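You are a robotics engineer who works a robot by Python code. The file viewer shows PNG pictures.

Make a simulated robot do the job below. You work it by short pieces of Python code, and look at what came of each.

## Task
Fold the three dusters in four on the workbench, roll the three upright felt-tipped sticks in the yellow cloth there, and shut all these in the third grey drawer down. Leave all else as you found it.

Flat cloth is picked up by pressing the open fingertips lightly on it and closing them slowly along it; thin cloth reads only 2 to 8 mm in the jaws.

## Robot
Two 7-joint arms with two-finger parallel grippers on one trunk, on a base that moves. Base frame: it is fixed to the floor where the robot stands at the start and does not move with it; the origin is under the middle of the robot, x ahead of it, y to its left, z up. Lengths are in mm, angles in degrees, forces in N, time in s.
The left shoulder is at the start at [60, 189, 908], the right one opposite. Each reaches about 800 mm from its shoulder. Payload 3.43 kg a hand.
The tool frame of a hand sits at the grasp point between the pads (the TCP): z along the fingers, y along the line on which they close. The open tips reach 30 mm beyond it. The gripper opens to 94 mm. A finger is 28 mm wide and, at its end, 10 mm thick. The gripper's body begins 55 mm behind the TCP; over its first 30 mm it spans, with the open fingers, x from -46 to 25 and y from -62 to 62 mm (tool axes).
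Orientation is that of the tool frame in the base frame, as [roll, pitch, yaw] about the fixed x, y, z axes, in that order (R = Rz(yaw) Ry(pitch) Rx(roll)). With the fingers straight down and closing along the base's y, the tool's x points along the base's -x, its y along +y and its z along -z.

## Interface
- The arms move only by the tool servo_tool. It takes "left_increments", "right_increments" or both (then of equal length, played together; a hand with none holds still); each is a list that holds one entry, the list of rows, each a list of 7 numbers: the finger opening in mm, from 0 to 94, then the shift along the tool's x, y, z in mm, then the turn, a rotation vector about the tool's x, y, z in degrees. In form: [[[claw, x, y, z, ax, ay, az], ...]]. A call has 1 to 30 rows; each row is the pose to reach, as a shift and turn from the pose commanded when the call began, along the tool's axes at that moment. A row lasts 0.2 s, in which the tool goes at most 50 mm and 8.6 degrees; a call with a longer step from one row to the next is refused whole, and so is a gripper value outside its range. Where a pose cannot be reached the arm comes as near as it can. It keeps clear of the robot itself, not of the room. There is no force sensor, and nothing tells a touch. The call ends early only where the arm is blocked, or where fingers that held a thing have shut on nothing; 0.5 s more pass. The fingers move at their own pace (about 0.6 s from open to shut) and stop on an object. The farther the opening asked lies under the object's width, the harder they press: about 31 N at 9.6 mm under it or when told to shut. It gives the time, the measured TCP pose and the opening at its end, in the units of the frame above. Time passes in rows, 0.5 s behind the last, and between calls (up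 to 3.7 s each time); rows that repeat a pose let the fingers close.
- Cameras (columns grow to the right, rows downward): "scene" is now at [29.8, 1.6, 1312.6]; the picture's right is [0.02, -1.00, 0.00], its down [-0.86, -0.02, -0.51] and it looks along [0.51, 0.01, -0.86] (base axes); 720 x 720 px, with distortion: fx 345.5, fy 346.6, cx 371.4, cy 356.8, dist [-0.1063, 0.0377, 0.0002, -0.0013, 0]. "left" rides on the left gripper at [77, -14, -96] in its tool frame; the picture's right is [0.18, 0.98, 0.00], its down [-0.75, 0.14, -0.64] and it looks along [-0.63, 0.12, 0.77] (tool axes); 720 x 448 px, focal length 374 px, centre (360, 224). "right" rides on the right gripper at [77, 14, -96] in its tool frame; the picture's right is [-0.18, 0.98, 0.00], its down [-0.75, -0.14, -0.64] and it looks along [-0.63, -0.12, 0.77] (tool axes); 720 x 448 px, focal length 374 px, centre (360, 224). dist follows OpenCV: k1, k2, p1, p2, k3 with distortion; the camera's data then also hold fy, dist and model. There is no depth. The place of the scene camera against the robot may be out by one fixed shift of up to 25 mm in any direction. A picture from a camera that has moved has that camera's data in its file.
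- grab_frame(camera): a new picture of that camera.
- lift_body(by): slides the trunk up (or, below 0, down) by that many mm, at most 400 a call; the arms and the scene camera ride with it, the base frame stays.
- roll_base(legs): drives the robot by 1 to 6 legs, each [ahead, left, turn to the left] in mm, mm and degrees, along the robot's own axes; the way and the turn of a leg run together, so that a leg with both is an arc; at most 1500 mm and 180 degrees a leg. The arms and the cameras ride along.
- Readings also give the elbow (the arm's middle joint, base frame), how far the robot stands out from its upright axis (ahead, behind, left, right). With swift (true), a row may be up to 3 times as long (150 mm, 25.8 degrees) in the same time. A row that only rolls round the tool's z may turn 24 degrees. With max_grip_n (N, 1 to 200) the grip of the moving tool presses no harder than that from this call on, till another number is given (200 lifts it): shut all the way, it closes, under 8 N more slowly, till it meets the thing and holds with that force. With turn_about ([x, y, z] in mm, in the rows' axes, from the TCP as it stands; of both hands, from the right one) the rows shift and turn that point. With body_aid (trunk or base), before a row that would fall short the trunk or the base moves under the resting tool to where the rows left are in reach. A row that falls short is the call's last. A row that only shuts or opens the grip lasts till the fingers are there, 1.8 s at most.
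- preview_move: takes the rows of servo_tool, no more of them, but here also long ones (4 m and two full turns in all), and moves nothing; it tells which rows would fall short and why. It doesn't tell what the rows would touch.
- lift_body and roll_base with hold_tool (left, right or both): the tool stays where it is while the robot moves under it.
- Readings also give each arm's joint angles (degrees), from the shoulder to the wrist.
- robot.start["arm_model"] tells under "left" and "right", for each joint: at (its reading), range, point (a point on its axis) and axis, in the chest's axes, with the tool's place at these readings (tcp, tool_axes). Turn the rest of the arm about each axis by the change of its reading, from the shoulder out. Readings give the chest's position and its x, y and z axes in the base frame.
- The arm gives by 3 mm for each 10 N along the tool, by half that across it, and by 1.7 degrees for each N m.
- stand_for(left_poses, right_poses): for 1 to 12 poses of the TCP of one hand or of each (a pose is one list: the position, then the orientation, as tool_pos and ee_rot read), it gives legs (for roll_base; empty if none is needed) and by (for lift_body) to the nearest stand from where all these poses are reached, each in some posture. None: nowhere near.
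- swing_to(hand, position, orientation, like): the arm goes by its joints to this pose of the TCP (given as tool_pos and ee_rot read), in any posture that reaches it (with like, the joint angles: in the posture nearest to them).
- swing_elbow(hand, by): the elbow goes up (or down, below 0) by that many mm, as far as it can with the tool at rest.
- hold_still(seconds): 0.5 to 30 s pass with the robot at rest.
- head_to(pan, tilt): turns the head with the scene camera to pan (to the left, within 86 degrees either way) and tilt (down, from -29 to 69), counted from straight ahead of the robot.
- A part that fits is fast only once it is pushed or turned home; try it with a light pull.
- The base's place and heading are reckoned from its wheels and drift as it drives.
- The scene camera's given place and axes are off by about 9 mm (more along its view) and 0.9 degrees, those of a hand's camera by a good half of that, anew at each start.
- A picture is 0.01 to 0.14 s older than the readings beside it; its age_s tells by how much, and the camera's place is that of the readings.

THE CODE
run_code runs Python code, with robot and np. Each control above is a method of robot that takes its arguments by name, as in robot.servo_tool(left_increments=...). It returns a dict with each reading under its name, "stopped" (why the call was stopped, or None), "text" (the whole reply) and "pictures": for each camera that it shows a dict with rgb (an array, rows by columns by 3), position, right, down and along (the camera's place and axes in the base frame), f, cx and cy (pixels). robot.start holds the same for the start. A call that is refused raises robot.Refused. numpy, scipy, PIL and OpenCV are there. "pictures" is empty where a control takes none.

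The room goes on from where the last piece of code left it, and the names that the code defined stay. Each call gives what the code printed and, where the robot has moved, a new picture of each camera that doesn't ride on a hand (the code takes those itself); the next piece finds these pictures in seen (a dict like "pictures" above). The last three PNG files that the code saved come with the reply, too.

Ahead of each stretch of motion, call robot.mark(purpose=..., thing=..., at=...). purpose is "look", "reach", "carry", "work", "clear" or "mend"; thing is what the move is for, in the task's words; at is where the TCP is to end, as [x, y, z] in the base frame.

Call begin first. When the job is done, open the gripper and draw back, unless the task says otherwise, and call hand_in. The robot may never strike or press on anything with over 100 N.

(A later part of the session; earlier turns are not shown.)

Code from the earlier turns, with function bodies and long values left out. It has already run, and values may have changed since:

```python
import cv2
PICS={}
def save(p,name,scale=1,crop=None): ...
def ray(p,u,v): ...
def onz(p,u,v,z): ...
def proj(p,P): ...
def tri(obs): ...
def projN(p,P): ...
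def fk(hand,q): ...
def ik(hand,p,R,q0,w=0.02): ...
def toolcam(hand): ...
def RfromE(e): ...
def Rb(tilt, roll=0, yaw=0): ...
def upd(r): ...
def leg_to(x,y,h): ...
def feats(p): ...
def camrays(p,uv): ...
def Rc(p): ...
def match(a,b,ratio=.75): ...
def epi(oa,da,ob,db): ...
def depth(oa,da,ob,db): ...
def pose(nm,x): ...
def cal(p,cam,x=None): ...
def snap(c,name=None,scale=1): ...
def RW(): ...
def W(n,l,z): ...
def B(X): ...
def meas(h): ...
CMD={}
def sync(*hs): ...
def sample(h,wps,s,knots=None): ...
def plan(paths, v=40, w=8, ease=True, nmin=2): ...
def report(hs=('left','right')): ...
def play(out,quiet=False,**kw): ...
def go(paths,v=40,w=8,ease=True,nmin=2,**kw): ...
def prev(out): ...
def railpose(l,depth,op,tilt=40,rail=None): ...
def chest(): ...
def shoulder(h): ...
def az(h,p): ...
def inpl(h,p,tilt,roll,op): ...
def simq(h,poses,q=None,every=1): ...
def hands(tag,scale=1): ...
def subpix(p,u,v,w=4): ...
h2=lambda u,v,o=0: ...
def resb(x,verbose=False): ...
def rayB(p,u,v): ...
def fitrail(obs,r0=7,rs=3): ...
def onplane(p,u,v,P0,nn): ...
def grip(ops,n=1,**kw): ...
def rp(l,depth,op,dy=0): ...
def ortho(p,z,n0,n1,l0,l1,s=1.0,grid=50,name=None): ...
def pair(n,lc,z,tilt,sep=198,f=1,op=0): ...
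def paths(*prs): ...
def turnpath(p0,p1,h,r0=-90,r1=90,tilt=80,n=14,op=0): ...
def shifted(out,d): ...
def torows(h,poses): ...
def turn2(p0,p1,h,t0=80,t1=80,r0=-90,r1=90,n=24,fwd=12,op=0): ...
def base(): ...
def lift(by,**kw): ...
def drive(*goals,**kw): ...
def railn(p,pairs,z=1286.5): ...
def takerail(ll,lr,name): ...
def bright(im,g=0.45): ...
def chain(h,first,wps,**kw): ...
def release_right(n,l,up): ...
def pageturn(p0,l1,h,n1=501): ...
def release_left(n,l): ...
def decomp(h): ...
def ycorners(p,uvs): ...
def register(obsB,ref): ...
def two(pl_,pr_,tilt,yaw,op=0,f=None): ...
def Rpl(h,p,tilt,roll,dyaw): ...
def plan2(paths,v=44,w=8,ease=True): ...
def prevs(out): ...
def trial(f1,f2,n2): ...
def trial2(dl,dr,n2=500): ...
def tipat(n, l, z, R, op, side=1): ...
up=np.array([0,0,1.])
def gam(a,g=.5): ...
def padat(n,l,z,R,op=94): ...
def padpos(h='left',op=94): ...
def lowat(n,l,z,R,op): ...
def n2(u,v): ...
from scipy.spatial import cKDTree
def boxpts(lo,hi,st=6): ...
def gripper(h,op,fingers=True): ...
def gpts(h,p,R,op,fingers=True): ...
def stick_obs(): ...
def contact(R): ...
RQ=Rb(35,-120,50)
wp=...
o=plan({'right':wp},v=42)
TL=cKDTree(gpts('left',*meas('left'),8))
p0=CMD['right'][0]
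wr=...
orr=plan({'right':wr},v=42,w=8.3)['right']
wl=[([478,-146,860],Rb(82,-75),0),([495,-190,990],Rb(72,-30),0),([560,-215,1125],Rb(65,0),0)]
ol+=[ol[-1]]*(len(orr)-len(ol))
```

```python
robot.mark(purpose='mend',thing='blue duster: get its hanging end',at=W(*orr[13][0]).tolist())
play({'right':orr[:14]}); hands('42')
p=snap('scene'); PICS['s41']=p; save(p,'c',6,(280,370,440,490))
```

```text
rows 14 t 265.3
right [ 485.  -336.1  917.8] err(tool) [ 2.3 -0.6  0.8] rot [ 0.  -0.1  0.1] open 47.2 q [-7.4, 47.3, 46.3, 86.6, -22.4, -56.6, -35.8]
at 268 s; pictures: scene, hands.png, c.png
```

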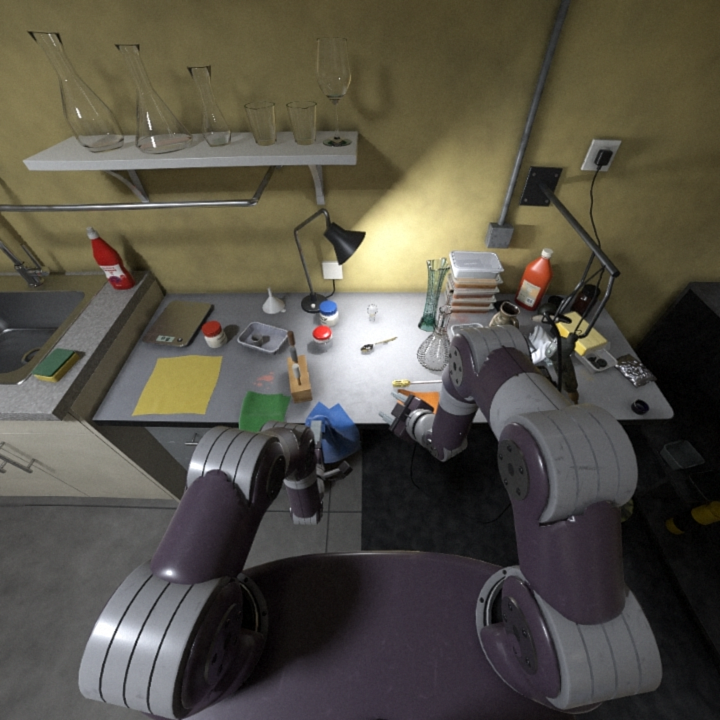

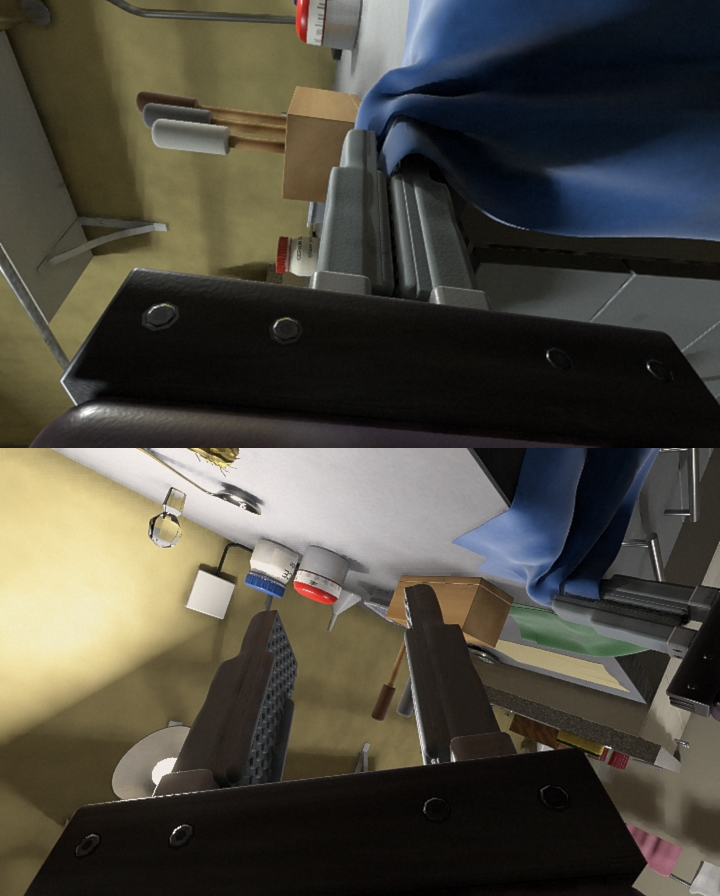

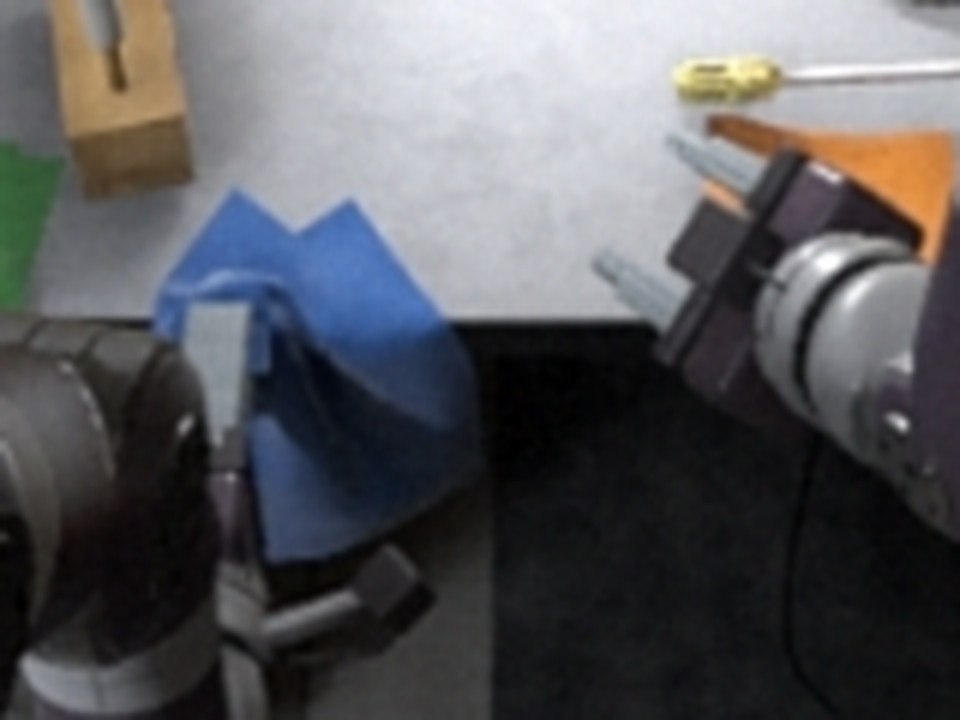

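```python
report(); print(CMD['left'][0],CMD['right'][0],base(),chest()[0])
p=snap('scene'); PICS['s42']=p
ortho(p,803,380,660,-400,0,s=3,name='o2')
hands('43')
```

```text
left [ 472.3 -129.9  816.1] err(tool) [ 1.9  0.5 -0.3] rot [-0.   0.1  0. ] open 6.4 q [-10.7, 89.2, 43.3, 57.2, 10.4, -94.7, 91.2]
right [ 485.  -336.1  917.8] err(tool) [ 2.3 -0.6  0.8] rot [ 0.  -0.1  0.1] open 47.2 q [-7.4, 47.3, 46.3, 86.6, -22.4, -56.6, -35.8]
[ 472.6 -128.   816.5] [ 484.2 -334.3  919.4] [ -31.4 -283.8    0.2] [ -27.3 -270.9 1238.8]
at 274 s; pictures: o2.png, hands.png
```

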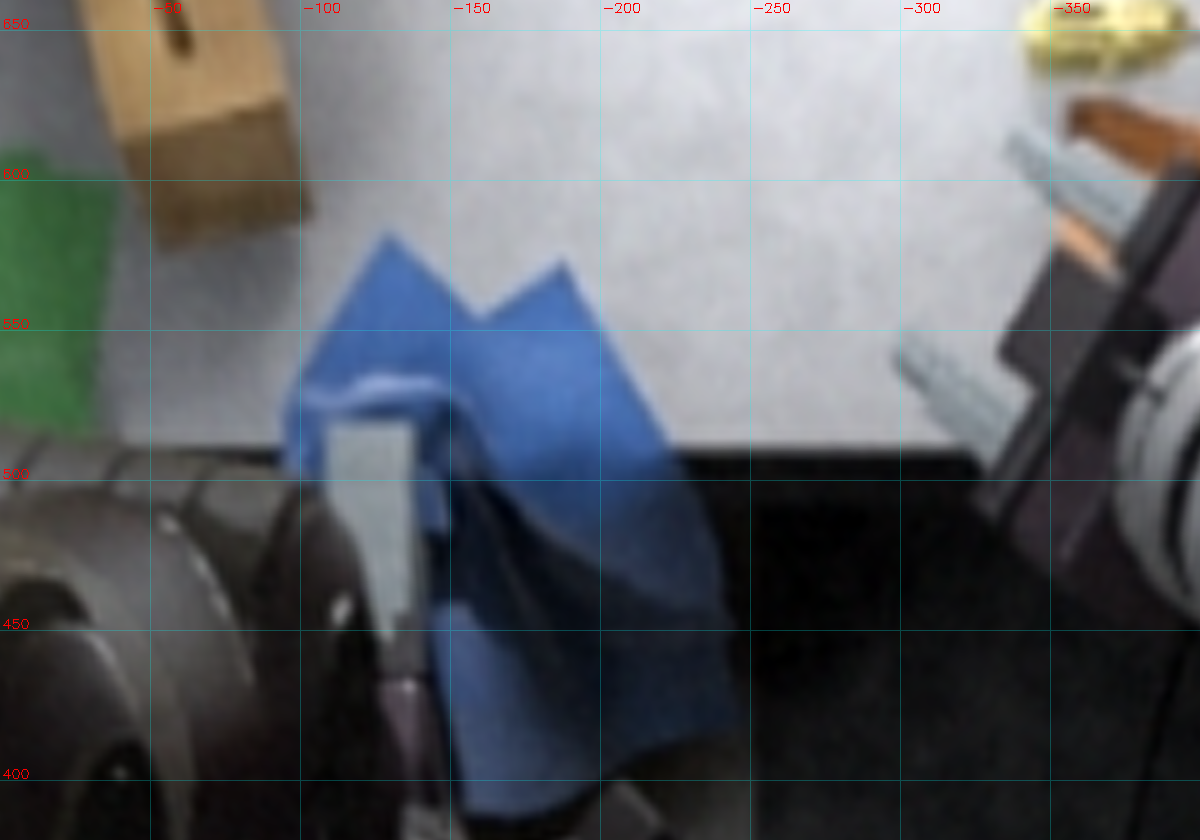

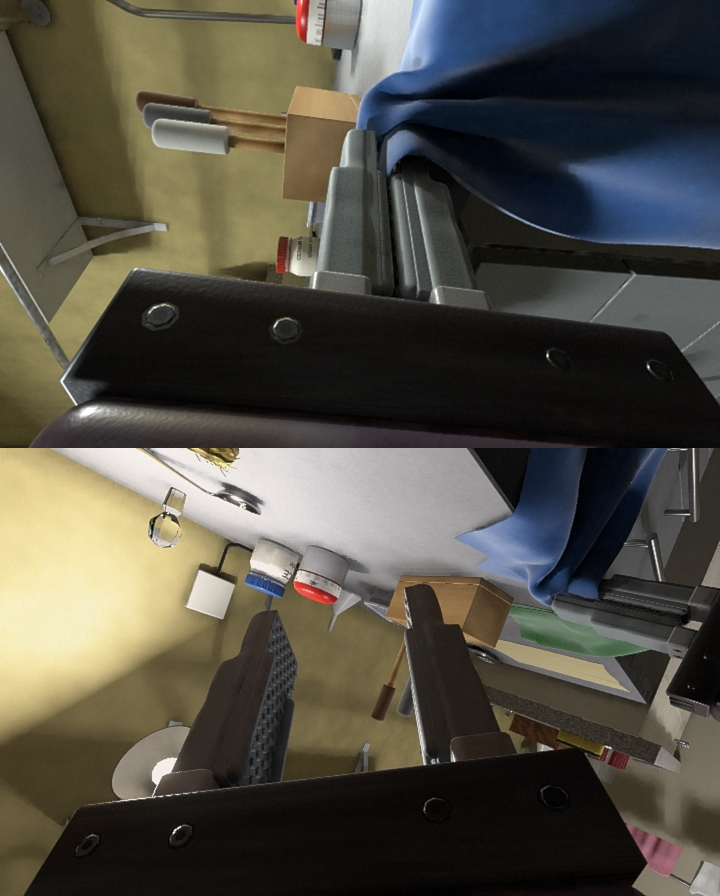

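```python
wr=[([445,-385,930],Rb(62,15,20),60),([400,-385,935],Rb(63,90,18),60),([365,-320,950],Rb(63,158,15),60)]
orr=plan({'right':wr},v=42,w=8.3)['right']
wl=[([478,-146,860],Rb(82,-75),0),([495,-190,990],Rb(72,-30),0),([560,-215,1125],Rb(65,0),0)]
ol=plan({'left':wl},v=24)['left']
n=max(len(ol),len(orr)); ol+=[ol[-1]]*(n-len(ol)); orr+=[orr[-1]]*(n-len(orr))
t=prevs({'left':ol,'right':orr}); print(n,t)
if 'every row' in t:
    robot.mark(purpose='mend',thing='blue duster: get its hanging end',at=W(*ol[-1][0]).tolist())
    play({'left':ol,'right':orr})
    hands('44'); p=snap('scene'); PICS['s43']=p
```

```text
27 every row is in reach
rows 27 t 285.1
left [ 559.4 -217.2 1124.5] err(tool) [ 0.7 -2.2 -0.4] rot [ 0.1 -0.   0.1] open 6.0 q [-21.7, 27.7, 26.7, 100.9, 29.4, -42.8, -13.7]
right [ 365.1 -321.7  948.2] err(tool) [-2.3  0.9  0.5] rot [-0.  -0.   0.3] open 60.4 q [-30.4, 40.4, 57.7, 105.0, 13.8, -85.5, 164.9]
at 288 s; pictures: scene, hands.png
```

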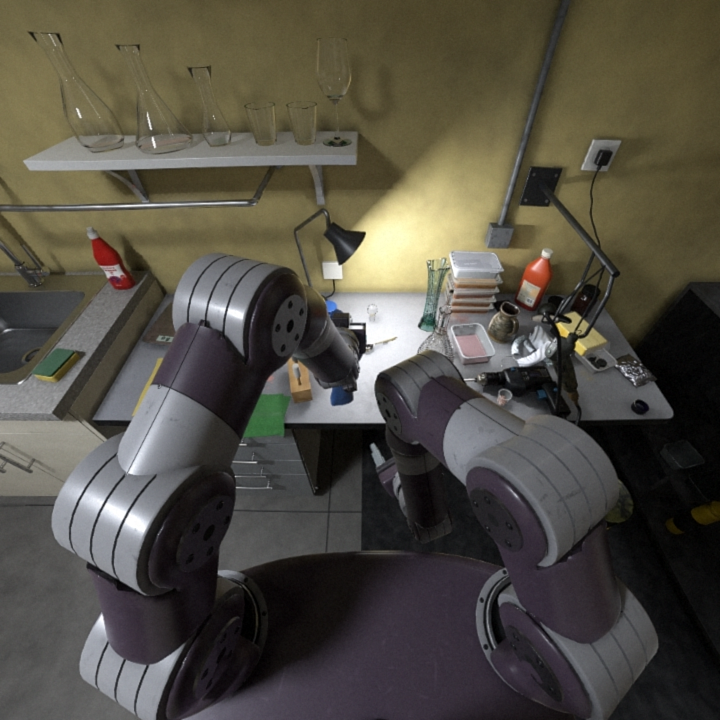

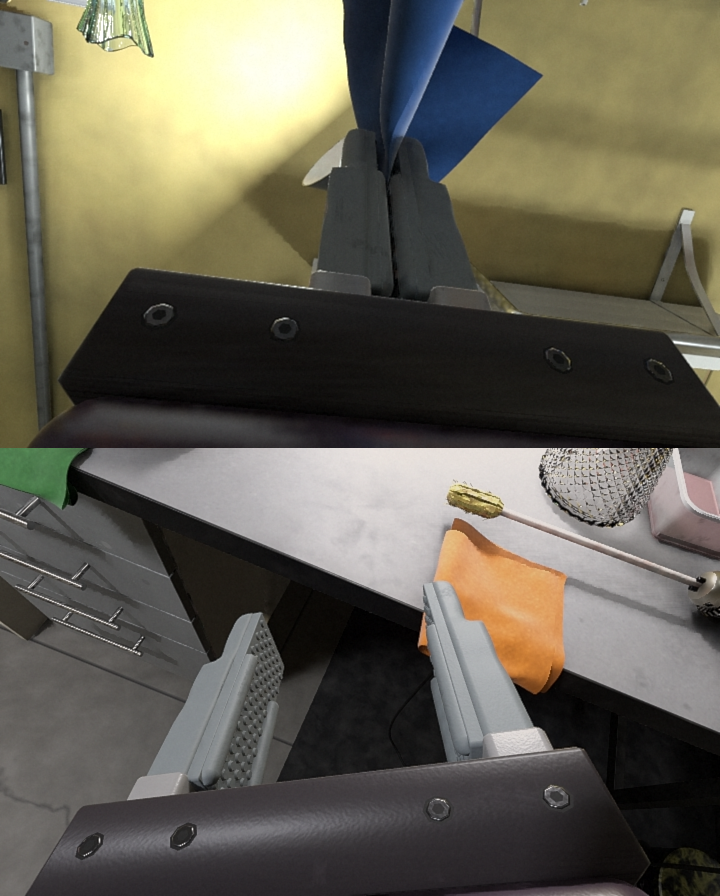

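```python
p=PICS['s43']; save(gam(p['rgb'],.7),'c',8,(300,320,410,430))
for uv in [(331,403),(343,405),(351,399),(334,391)]:
    print(uv,[np.round(onplane(p,*uv,[0,0,z],up)) for z in (850,880,910)])
print('left cam',B(PICS['l44']['position']))
c=PICS['l44']
for uv in [(542,75),(425,0),(395,0),(345,0),(462,0)]:
    o_,d_=rayB(c,*uv); print(uv,np.round(d_,2))
```

```text
(331, 403) [array([ 545., -167.,  850.]), array([ 525., -171.,  880.]), array([ 505., -174.,  910.])]
(343, 405) [array([ 538., -200.,  850.]), array([ 519., -202.,  880.]), array([ 499., -205.,  910.])]
(351, 399) [array([ 558., -221.,  850.]), array([ 538., -223.,  880.]), array([ 517., -225.,  910.])]
(334, 391) [array([ 585., -173.,  850.]), array([ 564., -176.,  880.]), array([ 542., -180.,  910.])]
left cam [ 438.6 -233.6 1099.8]
(542, 75) [ 0.9  0.4 -0.2]
(425, 0) [ 0.9  0.2 -0.3]
(395, 0) [ 0.9  0.1 -0.3]
(345, 0) [ 1.  -0.  -0.3]
(462, 0) [ 0.9  0.2 -0.3]
at 288 s; pictures: c.png
```

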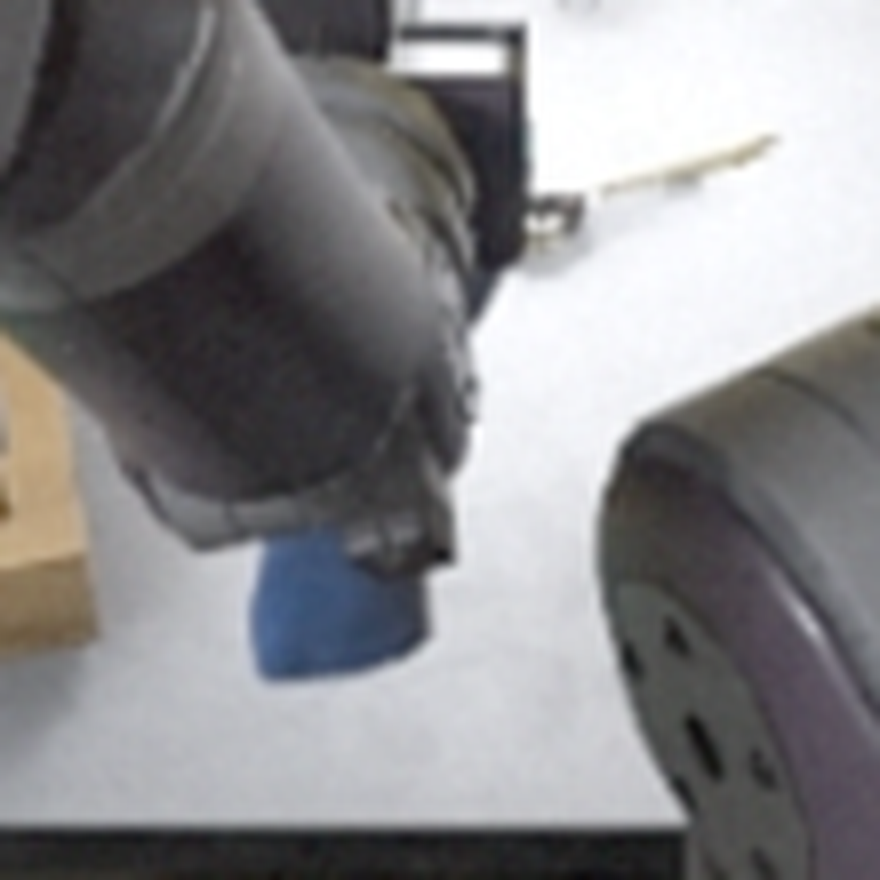

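```python
wr=[([425,-235,930],Rb(86,160,18),70)]
o=plan({'right':wr},v=32); t=prevs(o); print(len(o['right']),t); _=simq('right',o['right'],every=3)
if 'every row' in t:
    robot.mark(purpose='mend',thing='blue duster: get its hanging end',at=W(*wr[-1][0]).tolist())
    play(o); hands('45'); PICS['s44']=snap('scene'); save(gam(PICS['r45']['rgb'],.7),'c',2)
```

```text
6 every row is in reach
right 0 [ 370. -312.  948.] [-32  42  57 103  15 -86 165] 0.0
right 3 [ 409. -258.  935.] [-38  56  54  85  20 -93 165] 0.0
right 5 [ 425. -235.  930.] [-39  62  52  76  22 -96 164] 0.0
rows 6 t 294.4
right [ 424.4 -237.4  928.2] err(tool) [-2.5  1.3 -1.2] rot [ 0.1 -0.1 -0. ] open 70.4 q [-38.9, 62.7, 50.5, 78.1, 21.1, -96.7, 164.6]
at 297 s; pictures: scene, hands.png, c.png
```

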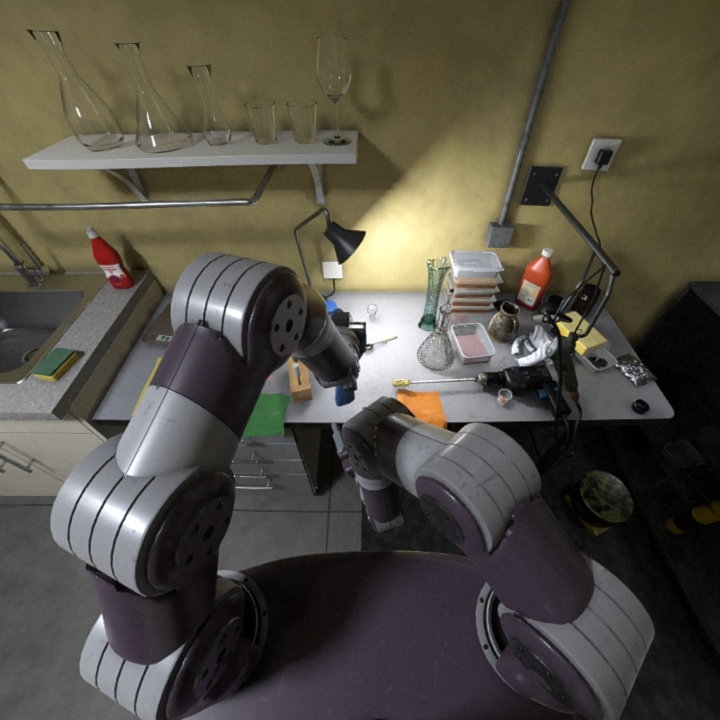

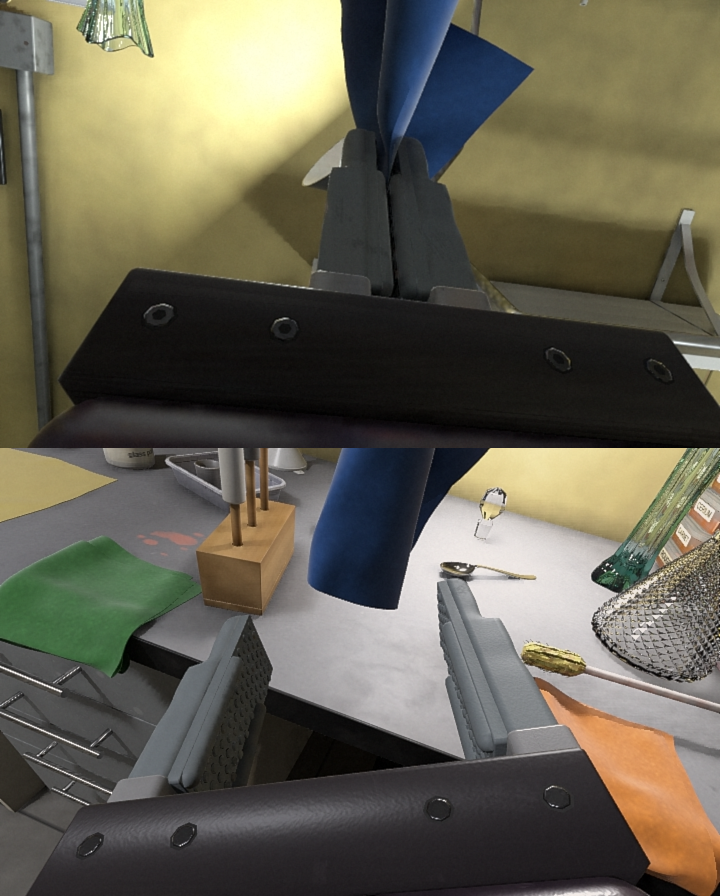

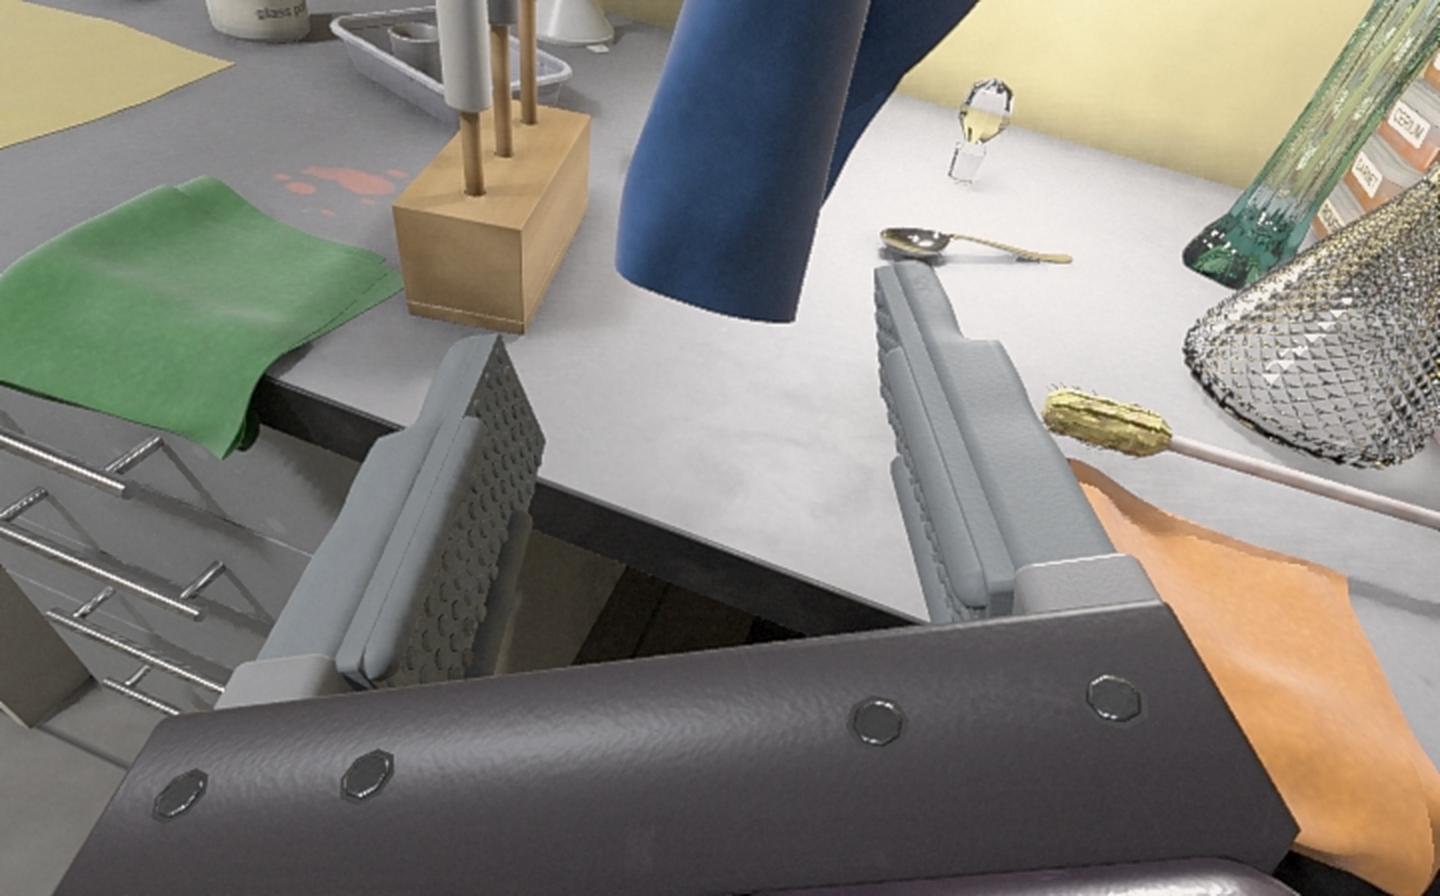

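```python
hands('46'); PICS['s45']=s=snap('scene'); r_=PICS['r46']
A_=cv2.resize(gam(s['rgb'],.7)[340:420,315:395],None,fx=9,fy=9,interpolation=cv2.INTER_CUBIC)
B_=cv2.resize(gam(r_['rgb'],.5)[0:180,290:500],None,fx=4,fy=4,interpolation=cv2.INTER_CUBIC)
save(np.hstack([A_,B_]),'c')
```

```text
at 303 s; pictures: hands.png, c.png
```

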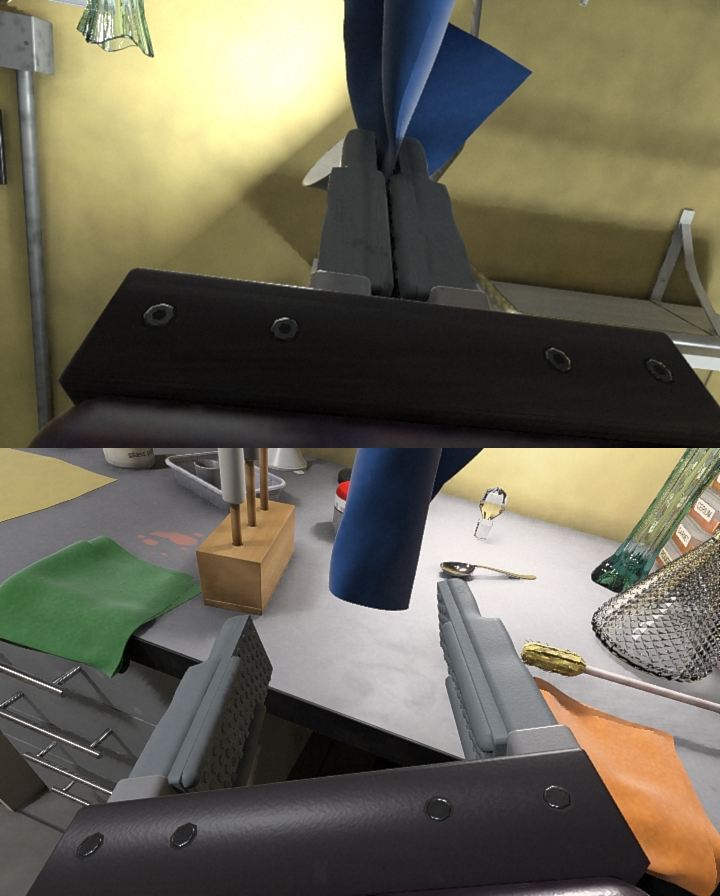

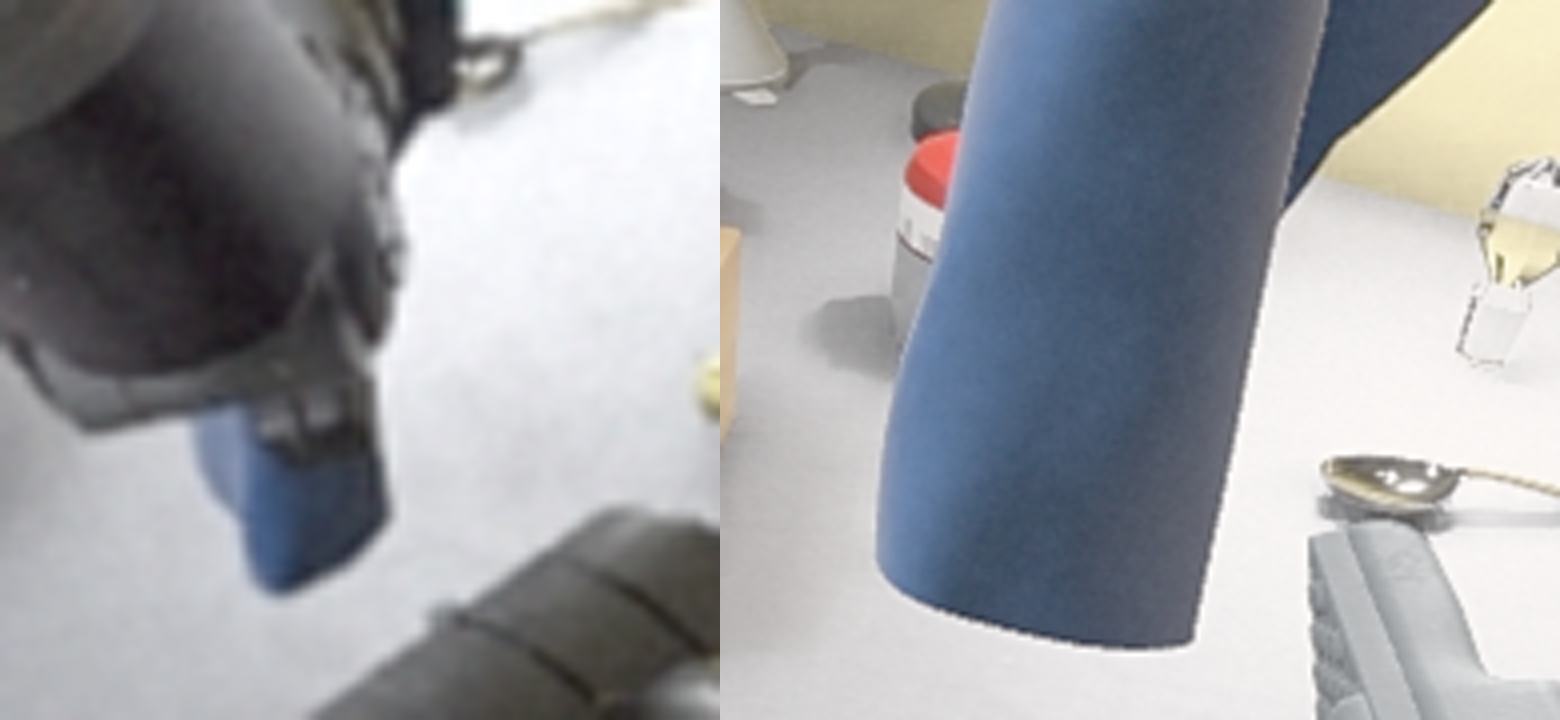

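```python
def bluemask(a):
    a=a.astype(int); return (a[...,2]>a[...,0]+14)&(a[...,2]>1.35*a[...,0]+3)
ims=[];PR=[]
for i in range(4):
    r_=snap('right'); s=snap('scene'); PR.append((r_,s))
    ims.append(np.vstack([cv2.resize(gam(s['rgb'],.7)[365:415,320:370],None,fx=7.2,fy=7.2,interpolation=cv2.INTER_CUBIC),cv2.resize(gam(r_['rgb'],.5)[0:180,300:480],None,fx=2,fy=2,interpolation=cv2.INTER_CUBIC)]))
save(np.hstack(ims),'c')
X,r=tri([(PICS['r46'],362,157),(PICS['s45'],346,406)]); print(B(X),r)
X,r=tri([(PICS['r46'],408,160),(PICS['s45'],358,397)]); print(B(X),r)
X,r=tri([(PICS['r45'],350,154),(PICS['s44'],342,404)]); print(B(X),r)
```

```text
[ 503.1 -217.5  900.1] [5.9 5.9]
[ 538.7 -243.6  885.9] [2.2 2.2]
[ 516.9 -206.5  889.4] [6.5 6.5]
at 313 s; pictures: c.png
```

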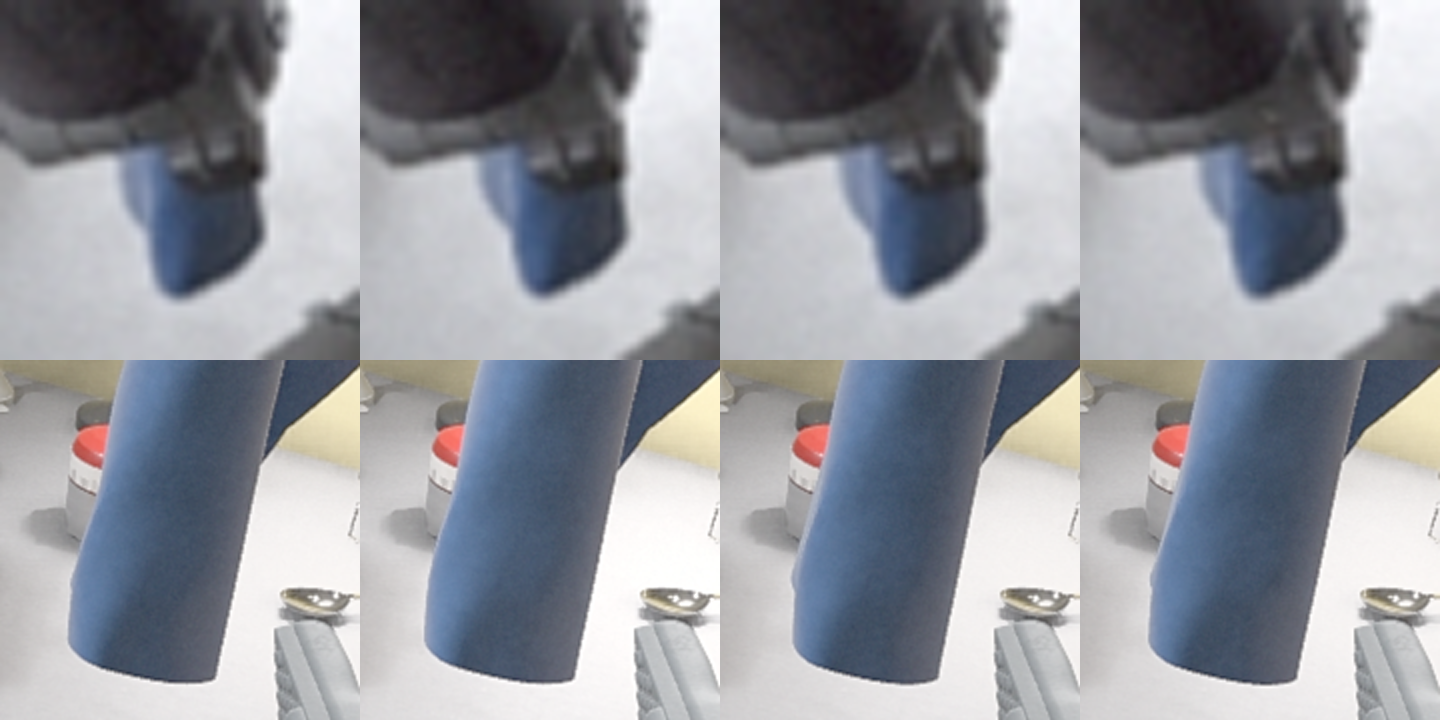

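```python
PR0=PR[-1]
R0_=CMD['left'][1]; pG=CMD['left'][0]+R0_@[0,0,18]
def yawed(a): 
    R=Rb(65,0,a); return (pG-R@[0,0,18],R,0)
o=plan({'left':[yawed(-22),yawed(-45)]},w=6); t=prevs(o); print(len(o['left']),t)
if 'every row' in t:
    robot.mark(purpose='look',thing='blue duster: its lower corners',at=W(*o['left'][-1][0]).tolist())
    play(o)
```

```text
10 every row is in reach
rows 10 t 319.7
left [ 564.8 -205.5 1123.9] err(tool) [ 0.4 -1.4  1.7] rot [0.1 0.2 0. ] open 6.0 q [0.8, 33.7, 21.2, 95.5, -62.9, -46.7, 28.7]
at 320 s; pictures: scene
```

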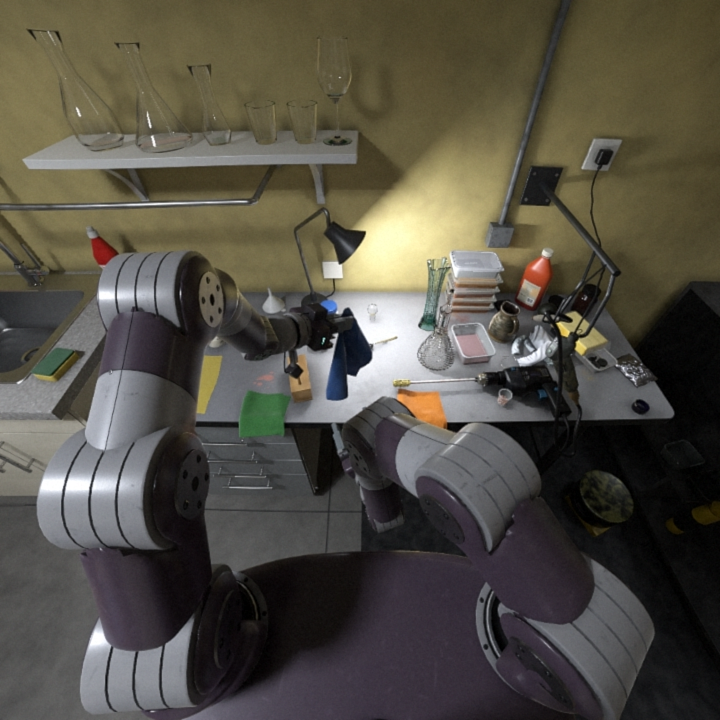

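```python
hands('47'); PICS['s46']=s=snap('scene'); r_=PICS['r47']
A_=cv2.resize(gam(s['rgb'],.6)[320:420,310:410],None,fx=7.2,fy=7.2,interpolation=cv2.INTER_CUBIC)
B_=cv2.resize(gam(r_['rgb'],.5)[0:180,280:560],None,fx=4,fy=4,interpolation=cv2.INTER_CUBIC)
save(np.hstack([A_,B_]),'c')
```

```text
at 326 s; pictures: hands.png, c.png
```

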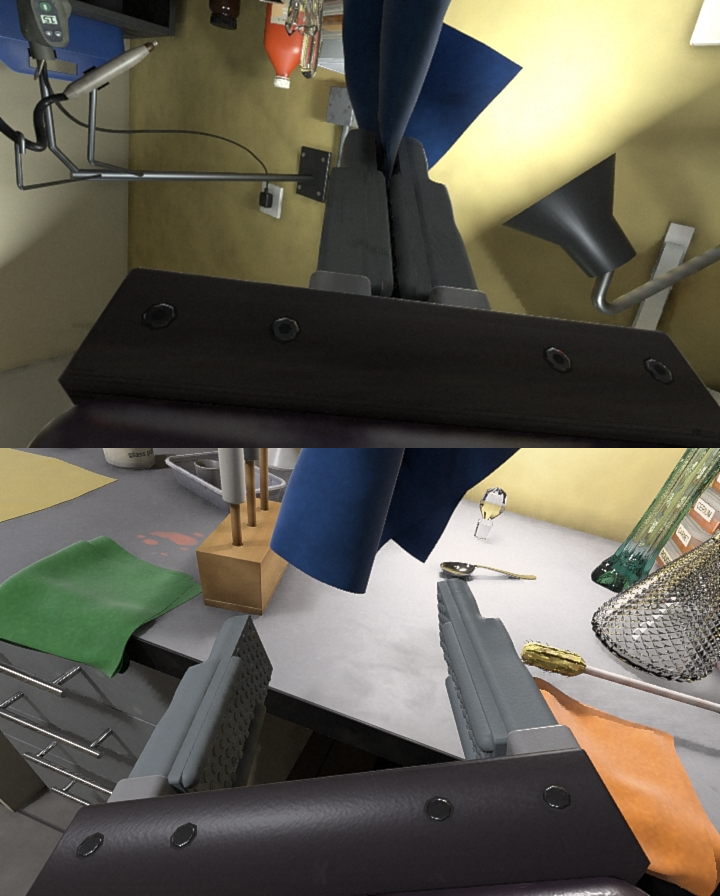

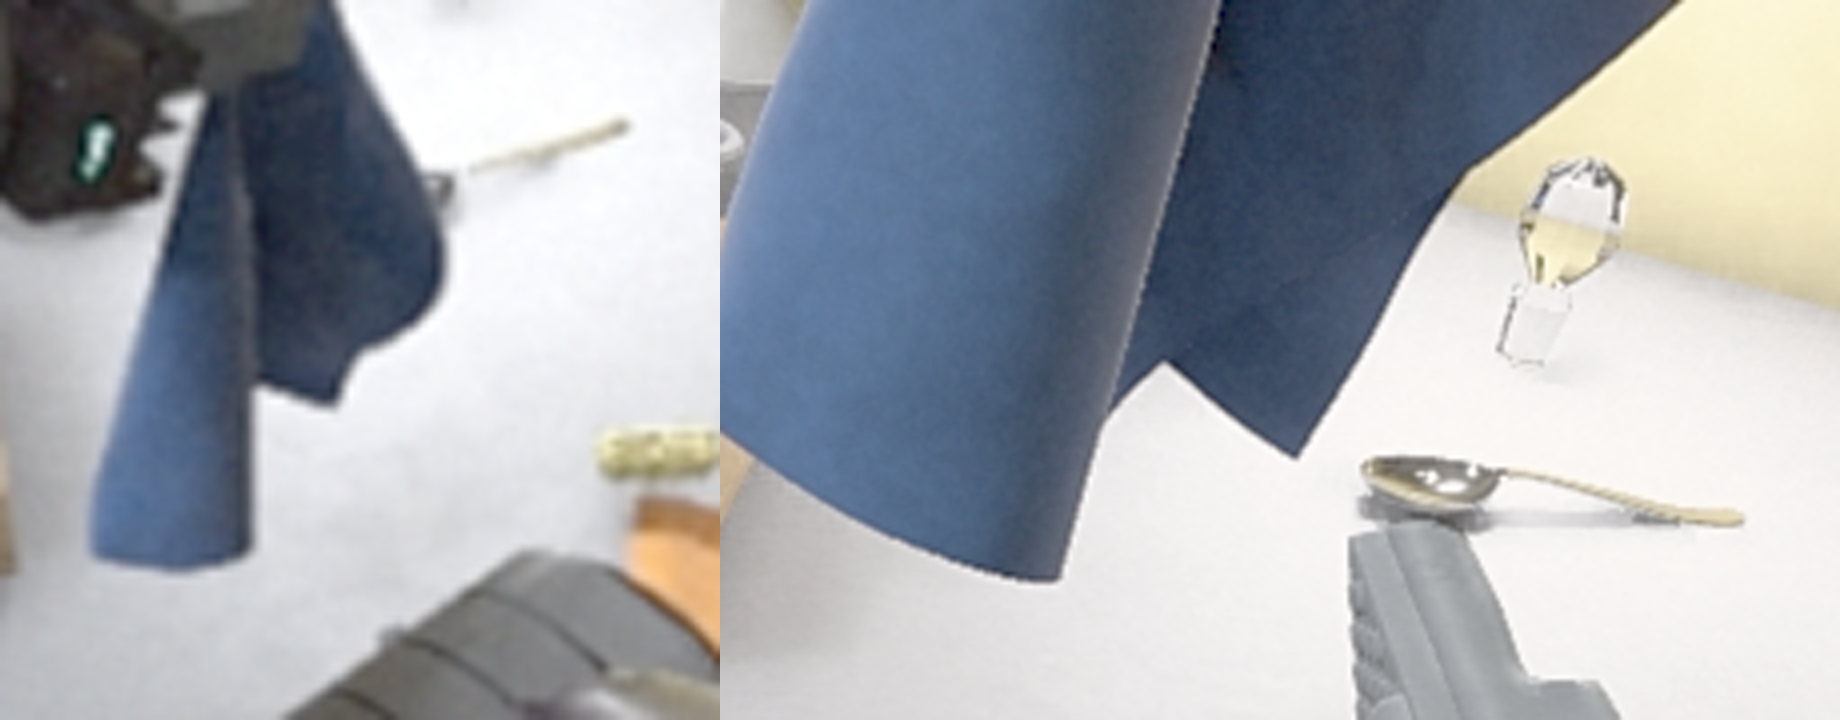

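```python
for i in range(2): r_=snap('right'); s=snap('scene')
PICS['r48']=r_; PICS['s47']=s
A_=cv2.resize(gam(s['rgb'],.45)[300:410,320:390],None,fx=8,fy=8,interpolation=cv2.INTER_CUBIC)
B_=cv2.resize(gam(r_['rgb'],.4)[0:176,260:540],None,fx=5,fy=5,interpolation=cv2.INTER_CUBIC)
Z=np.hstack([A_,B_]); save(Z,'c')
```

```text
at 333 s; pictures: c.png
```

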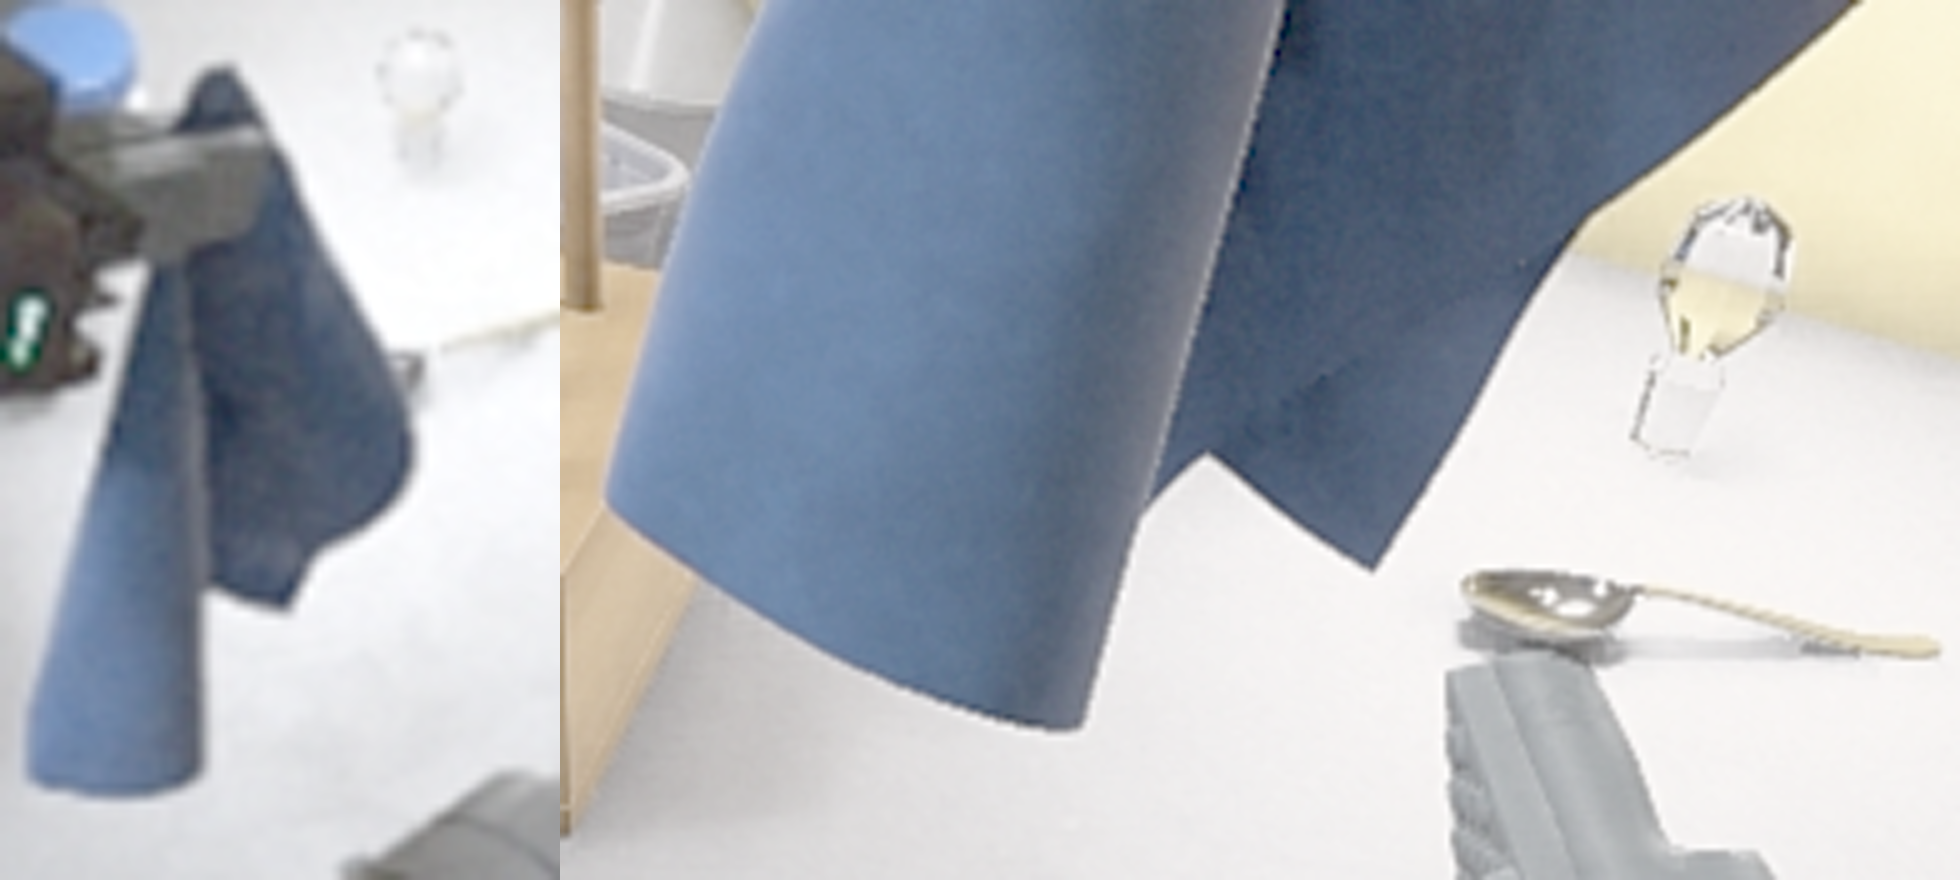

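```python
for nm,a_,b_ in [('corner',(423,114),(356.2,376.2)),('rimL',(269.5,100),(323.7,396.5)),('rimR',(364.5,145),(345.2,396)),('rimM',(325,135),(335,399.5))]:
    X,r=tri([(r_,*a_),(s,*b_)]); X=B(X); print(nm,np.round(X),np.round(r,1),'d',round(np.linalg.norm(X-pG)))
print(pG)
for uv in [(389,91),(378,101),(466,43),(520,0)]:
    o_,d_=rayB(r_,*uv); print(uv,[np.round(o_+d_*t) for t in (240,270,300)])
```

```text
corner [ 610. -238.  883.] [3.7 3.7] d 238
rimL [ 530. -153.  902.] [0.6 0.6] d 229
rimR [ 547. -210.  880.] [3.9 3.9] d 239
rimM [ 534. -185.  885.] [5.2 5.2] d 238
[ 576.3 -215.  1117.4]
(389, 91) [array([ 551., -222.,  920.]), array([ 578., -217.,  908.]), array([ 605., -213.,  895.])]
(378, 101) [array([ 548., -217.,  914.]), array([ 574., -212.,  901.]), array([ 601., -207.,  888.])]
(466, 43) [array([ 566., -256.,  953.]), array([ 595., -256.,  945.]), array([ 624., -255.,  936.])]
(520, 0) [array([ 571., -275.,  978.]), array([ 601., -277.,  973.]), array([ 630., -279.,  968.])]
at 333 s; pictures: none, as the robot has not moved
```

```python
for roll in (165,160,155,150):
    o=plan({'left':[yawed(-16),yawed(12)],'right':[([428,-230,932],Rb(82,(160+roll)/2,8),76),([436,-223,936],Rb(78,roll,-3),82)]},w=5.5)
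    t=prevs(o); print(roll,len(o['left']),t[:150])
    if 'every row' in t:
        RG=Rb(72,roll,-3); q=simq('right',o['right']+[(np.array([523,-226,909.]),RG,82)],every=20)
        if abs(q[-1][0][6])<170 and abs(q[-2][0][6])<170: break
```

```text
165 13 every row is in reach
right 0 [ 425. -235.  930.] [-40  63  50  78  23 -96 165] 0.0
right 13 [ 523. -226.  909.] [-39  68  34  66  46 -63 157] 0.0
at 337 s; pictures: scene
```

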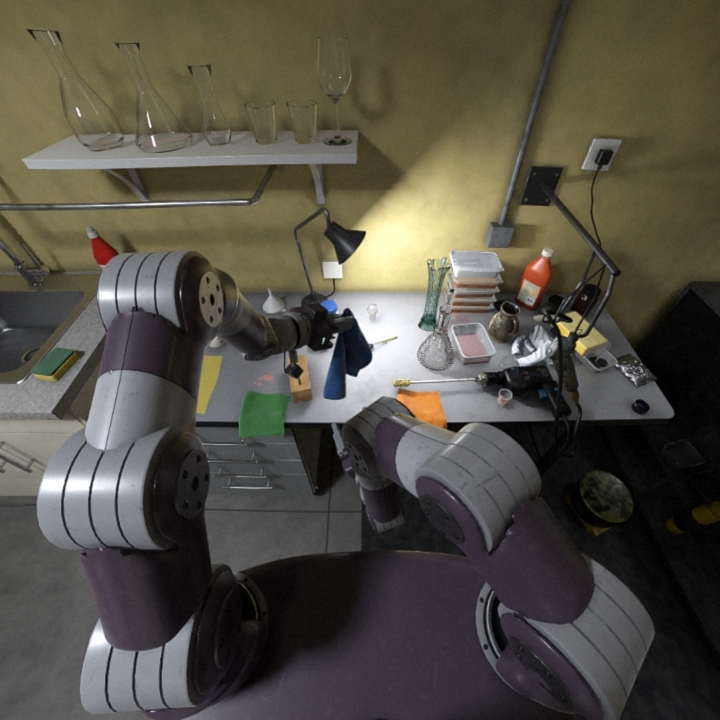

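```python
robot.mark(purpose='mend',thing='blue duster: take the fold\'s lower end',at=W(*o['right'][-1][0]).tolist())
play(o)
```

```text
rows 13 t 341.1
left [ 559.4 -220.5 1123.6] err(tool) [ 1.9 -1.9 -0.7] rot [ 0.1 -0.1 -0.1] open 6.0 q [-27.4, 31.0, 24.6, 96.7, 53.3, -45.9, -24.7]
right [ 436.  -224.7  933.9] err(tool) [-2.4  1.2  0.5] rot [ 0.2 -0.1 -0. ] open 82.4 q [-50.3, 59.3, 43.8, 76.6, 53.4, -77.7, 165.3]
at 342 s; pictures: scene
```

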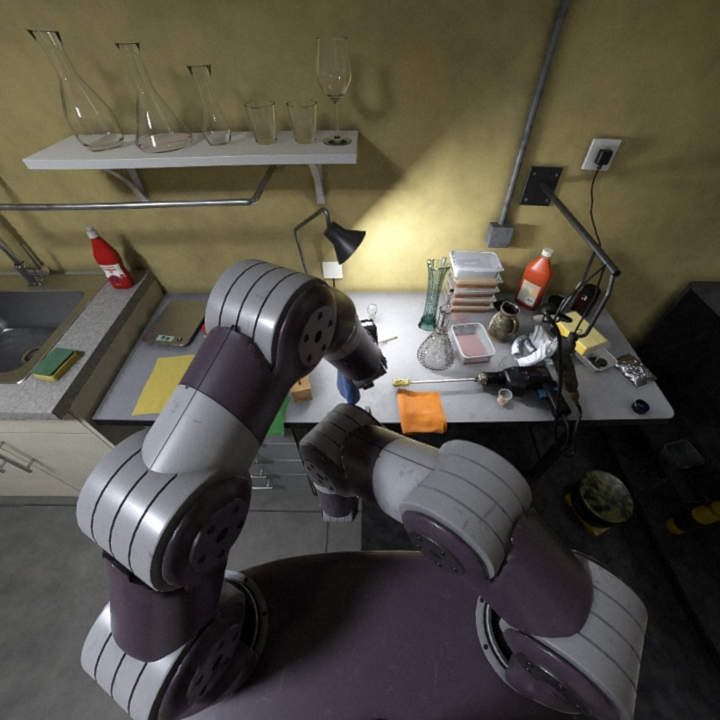

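```python
for i in range(3): r_=snap('right'); s=snap('scene')
PICS['r49']=r_; PICS['s48']=s
im=gam(r_['rgb'],.6).copy()
RG=Rb(72,174,-3)
for q,col in [((497,-221,897),(255,0,0)),((545,-250,884),(0,255,0))]:
    u,v=proj(r_,W(*q)); cv2.circle(im,(int(u),int(v)),4,col,1)
save(im,'c',2); save(gam(s['rgb'],.6),'c2',8,(310,350,390,430))
```

```text
at 349 s; pictures: c.png, c2.png
```

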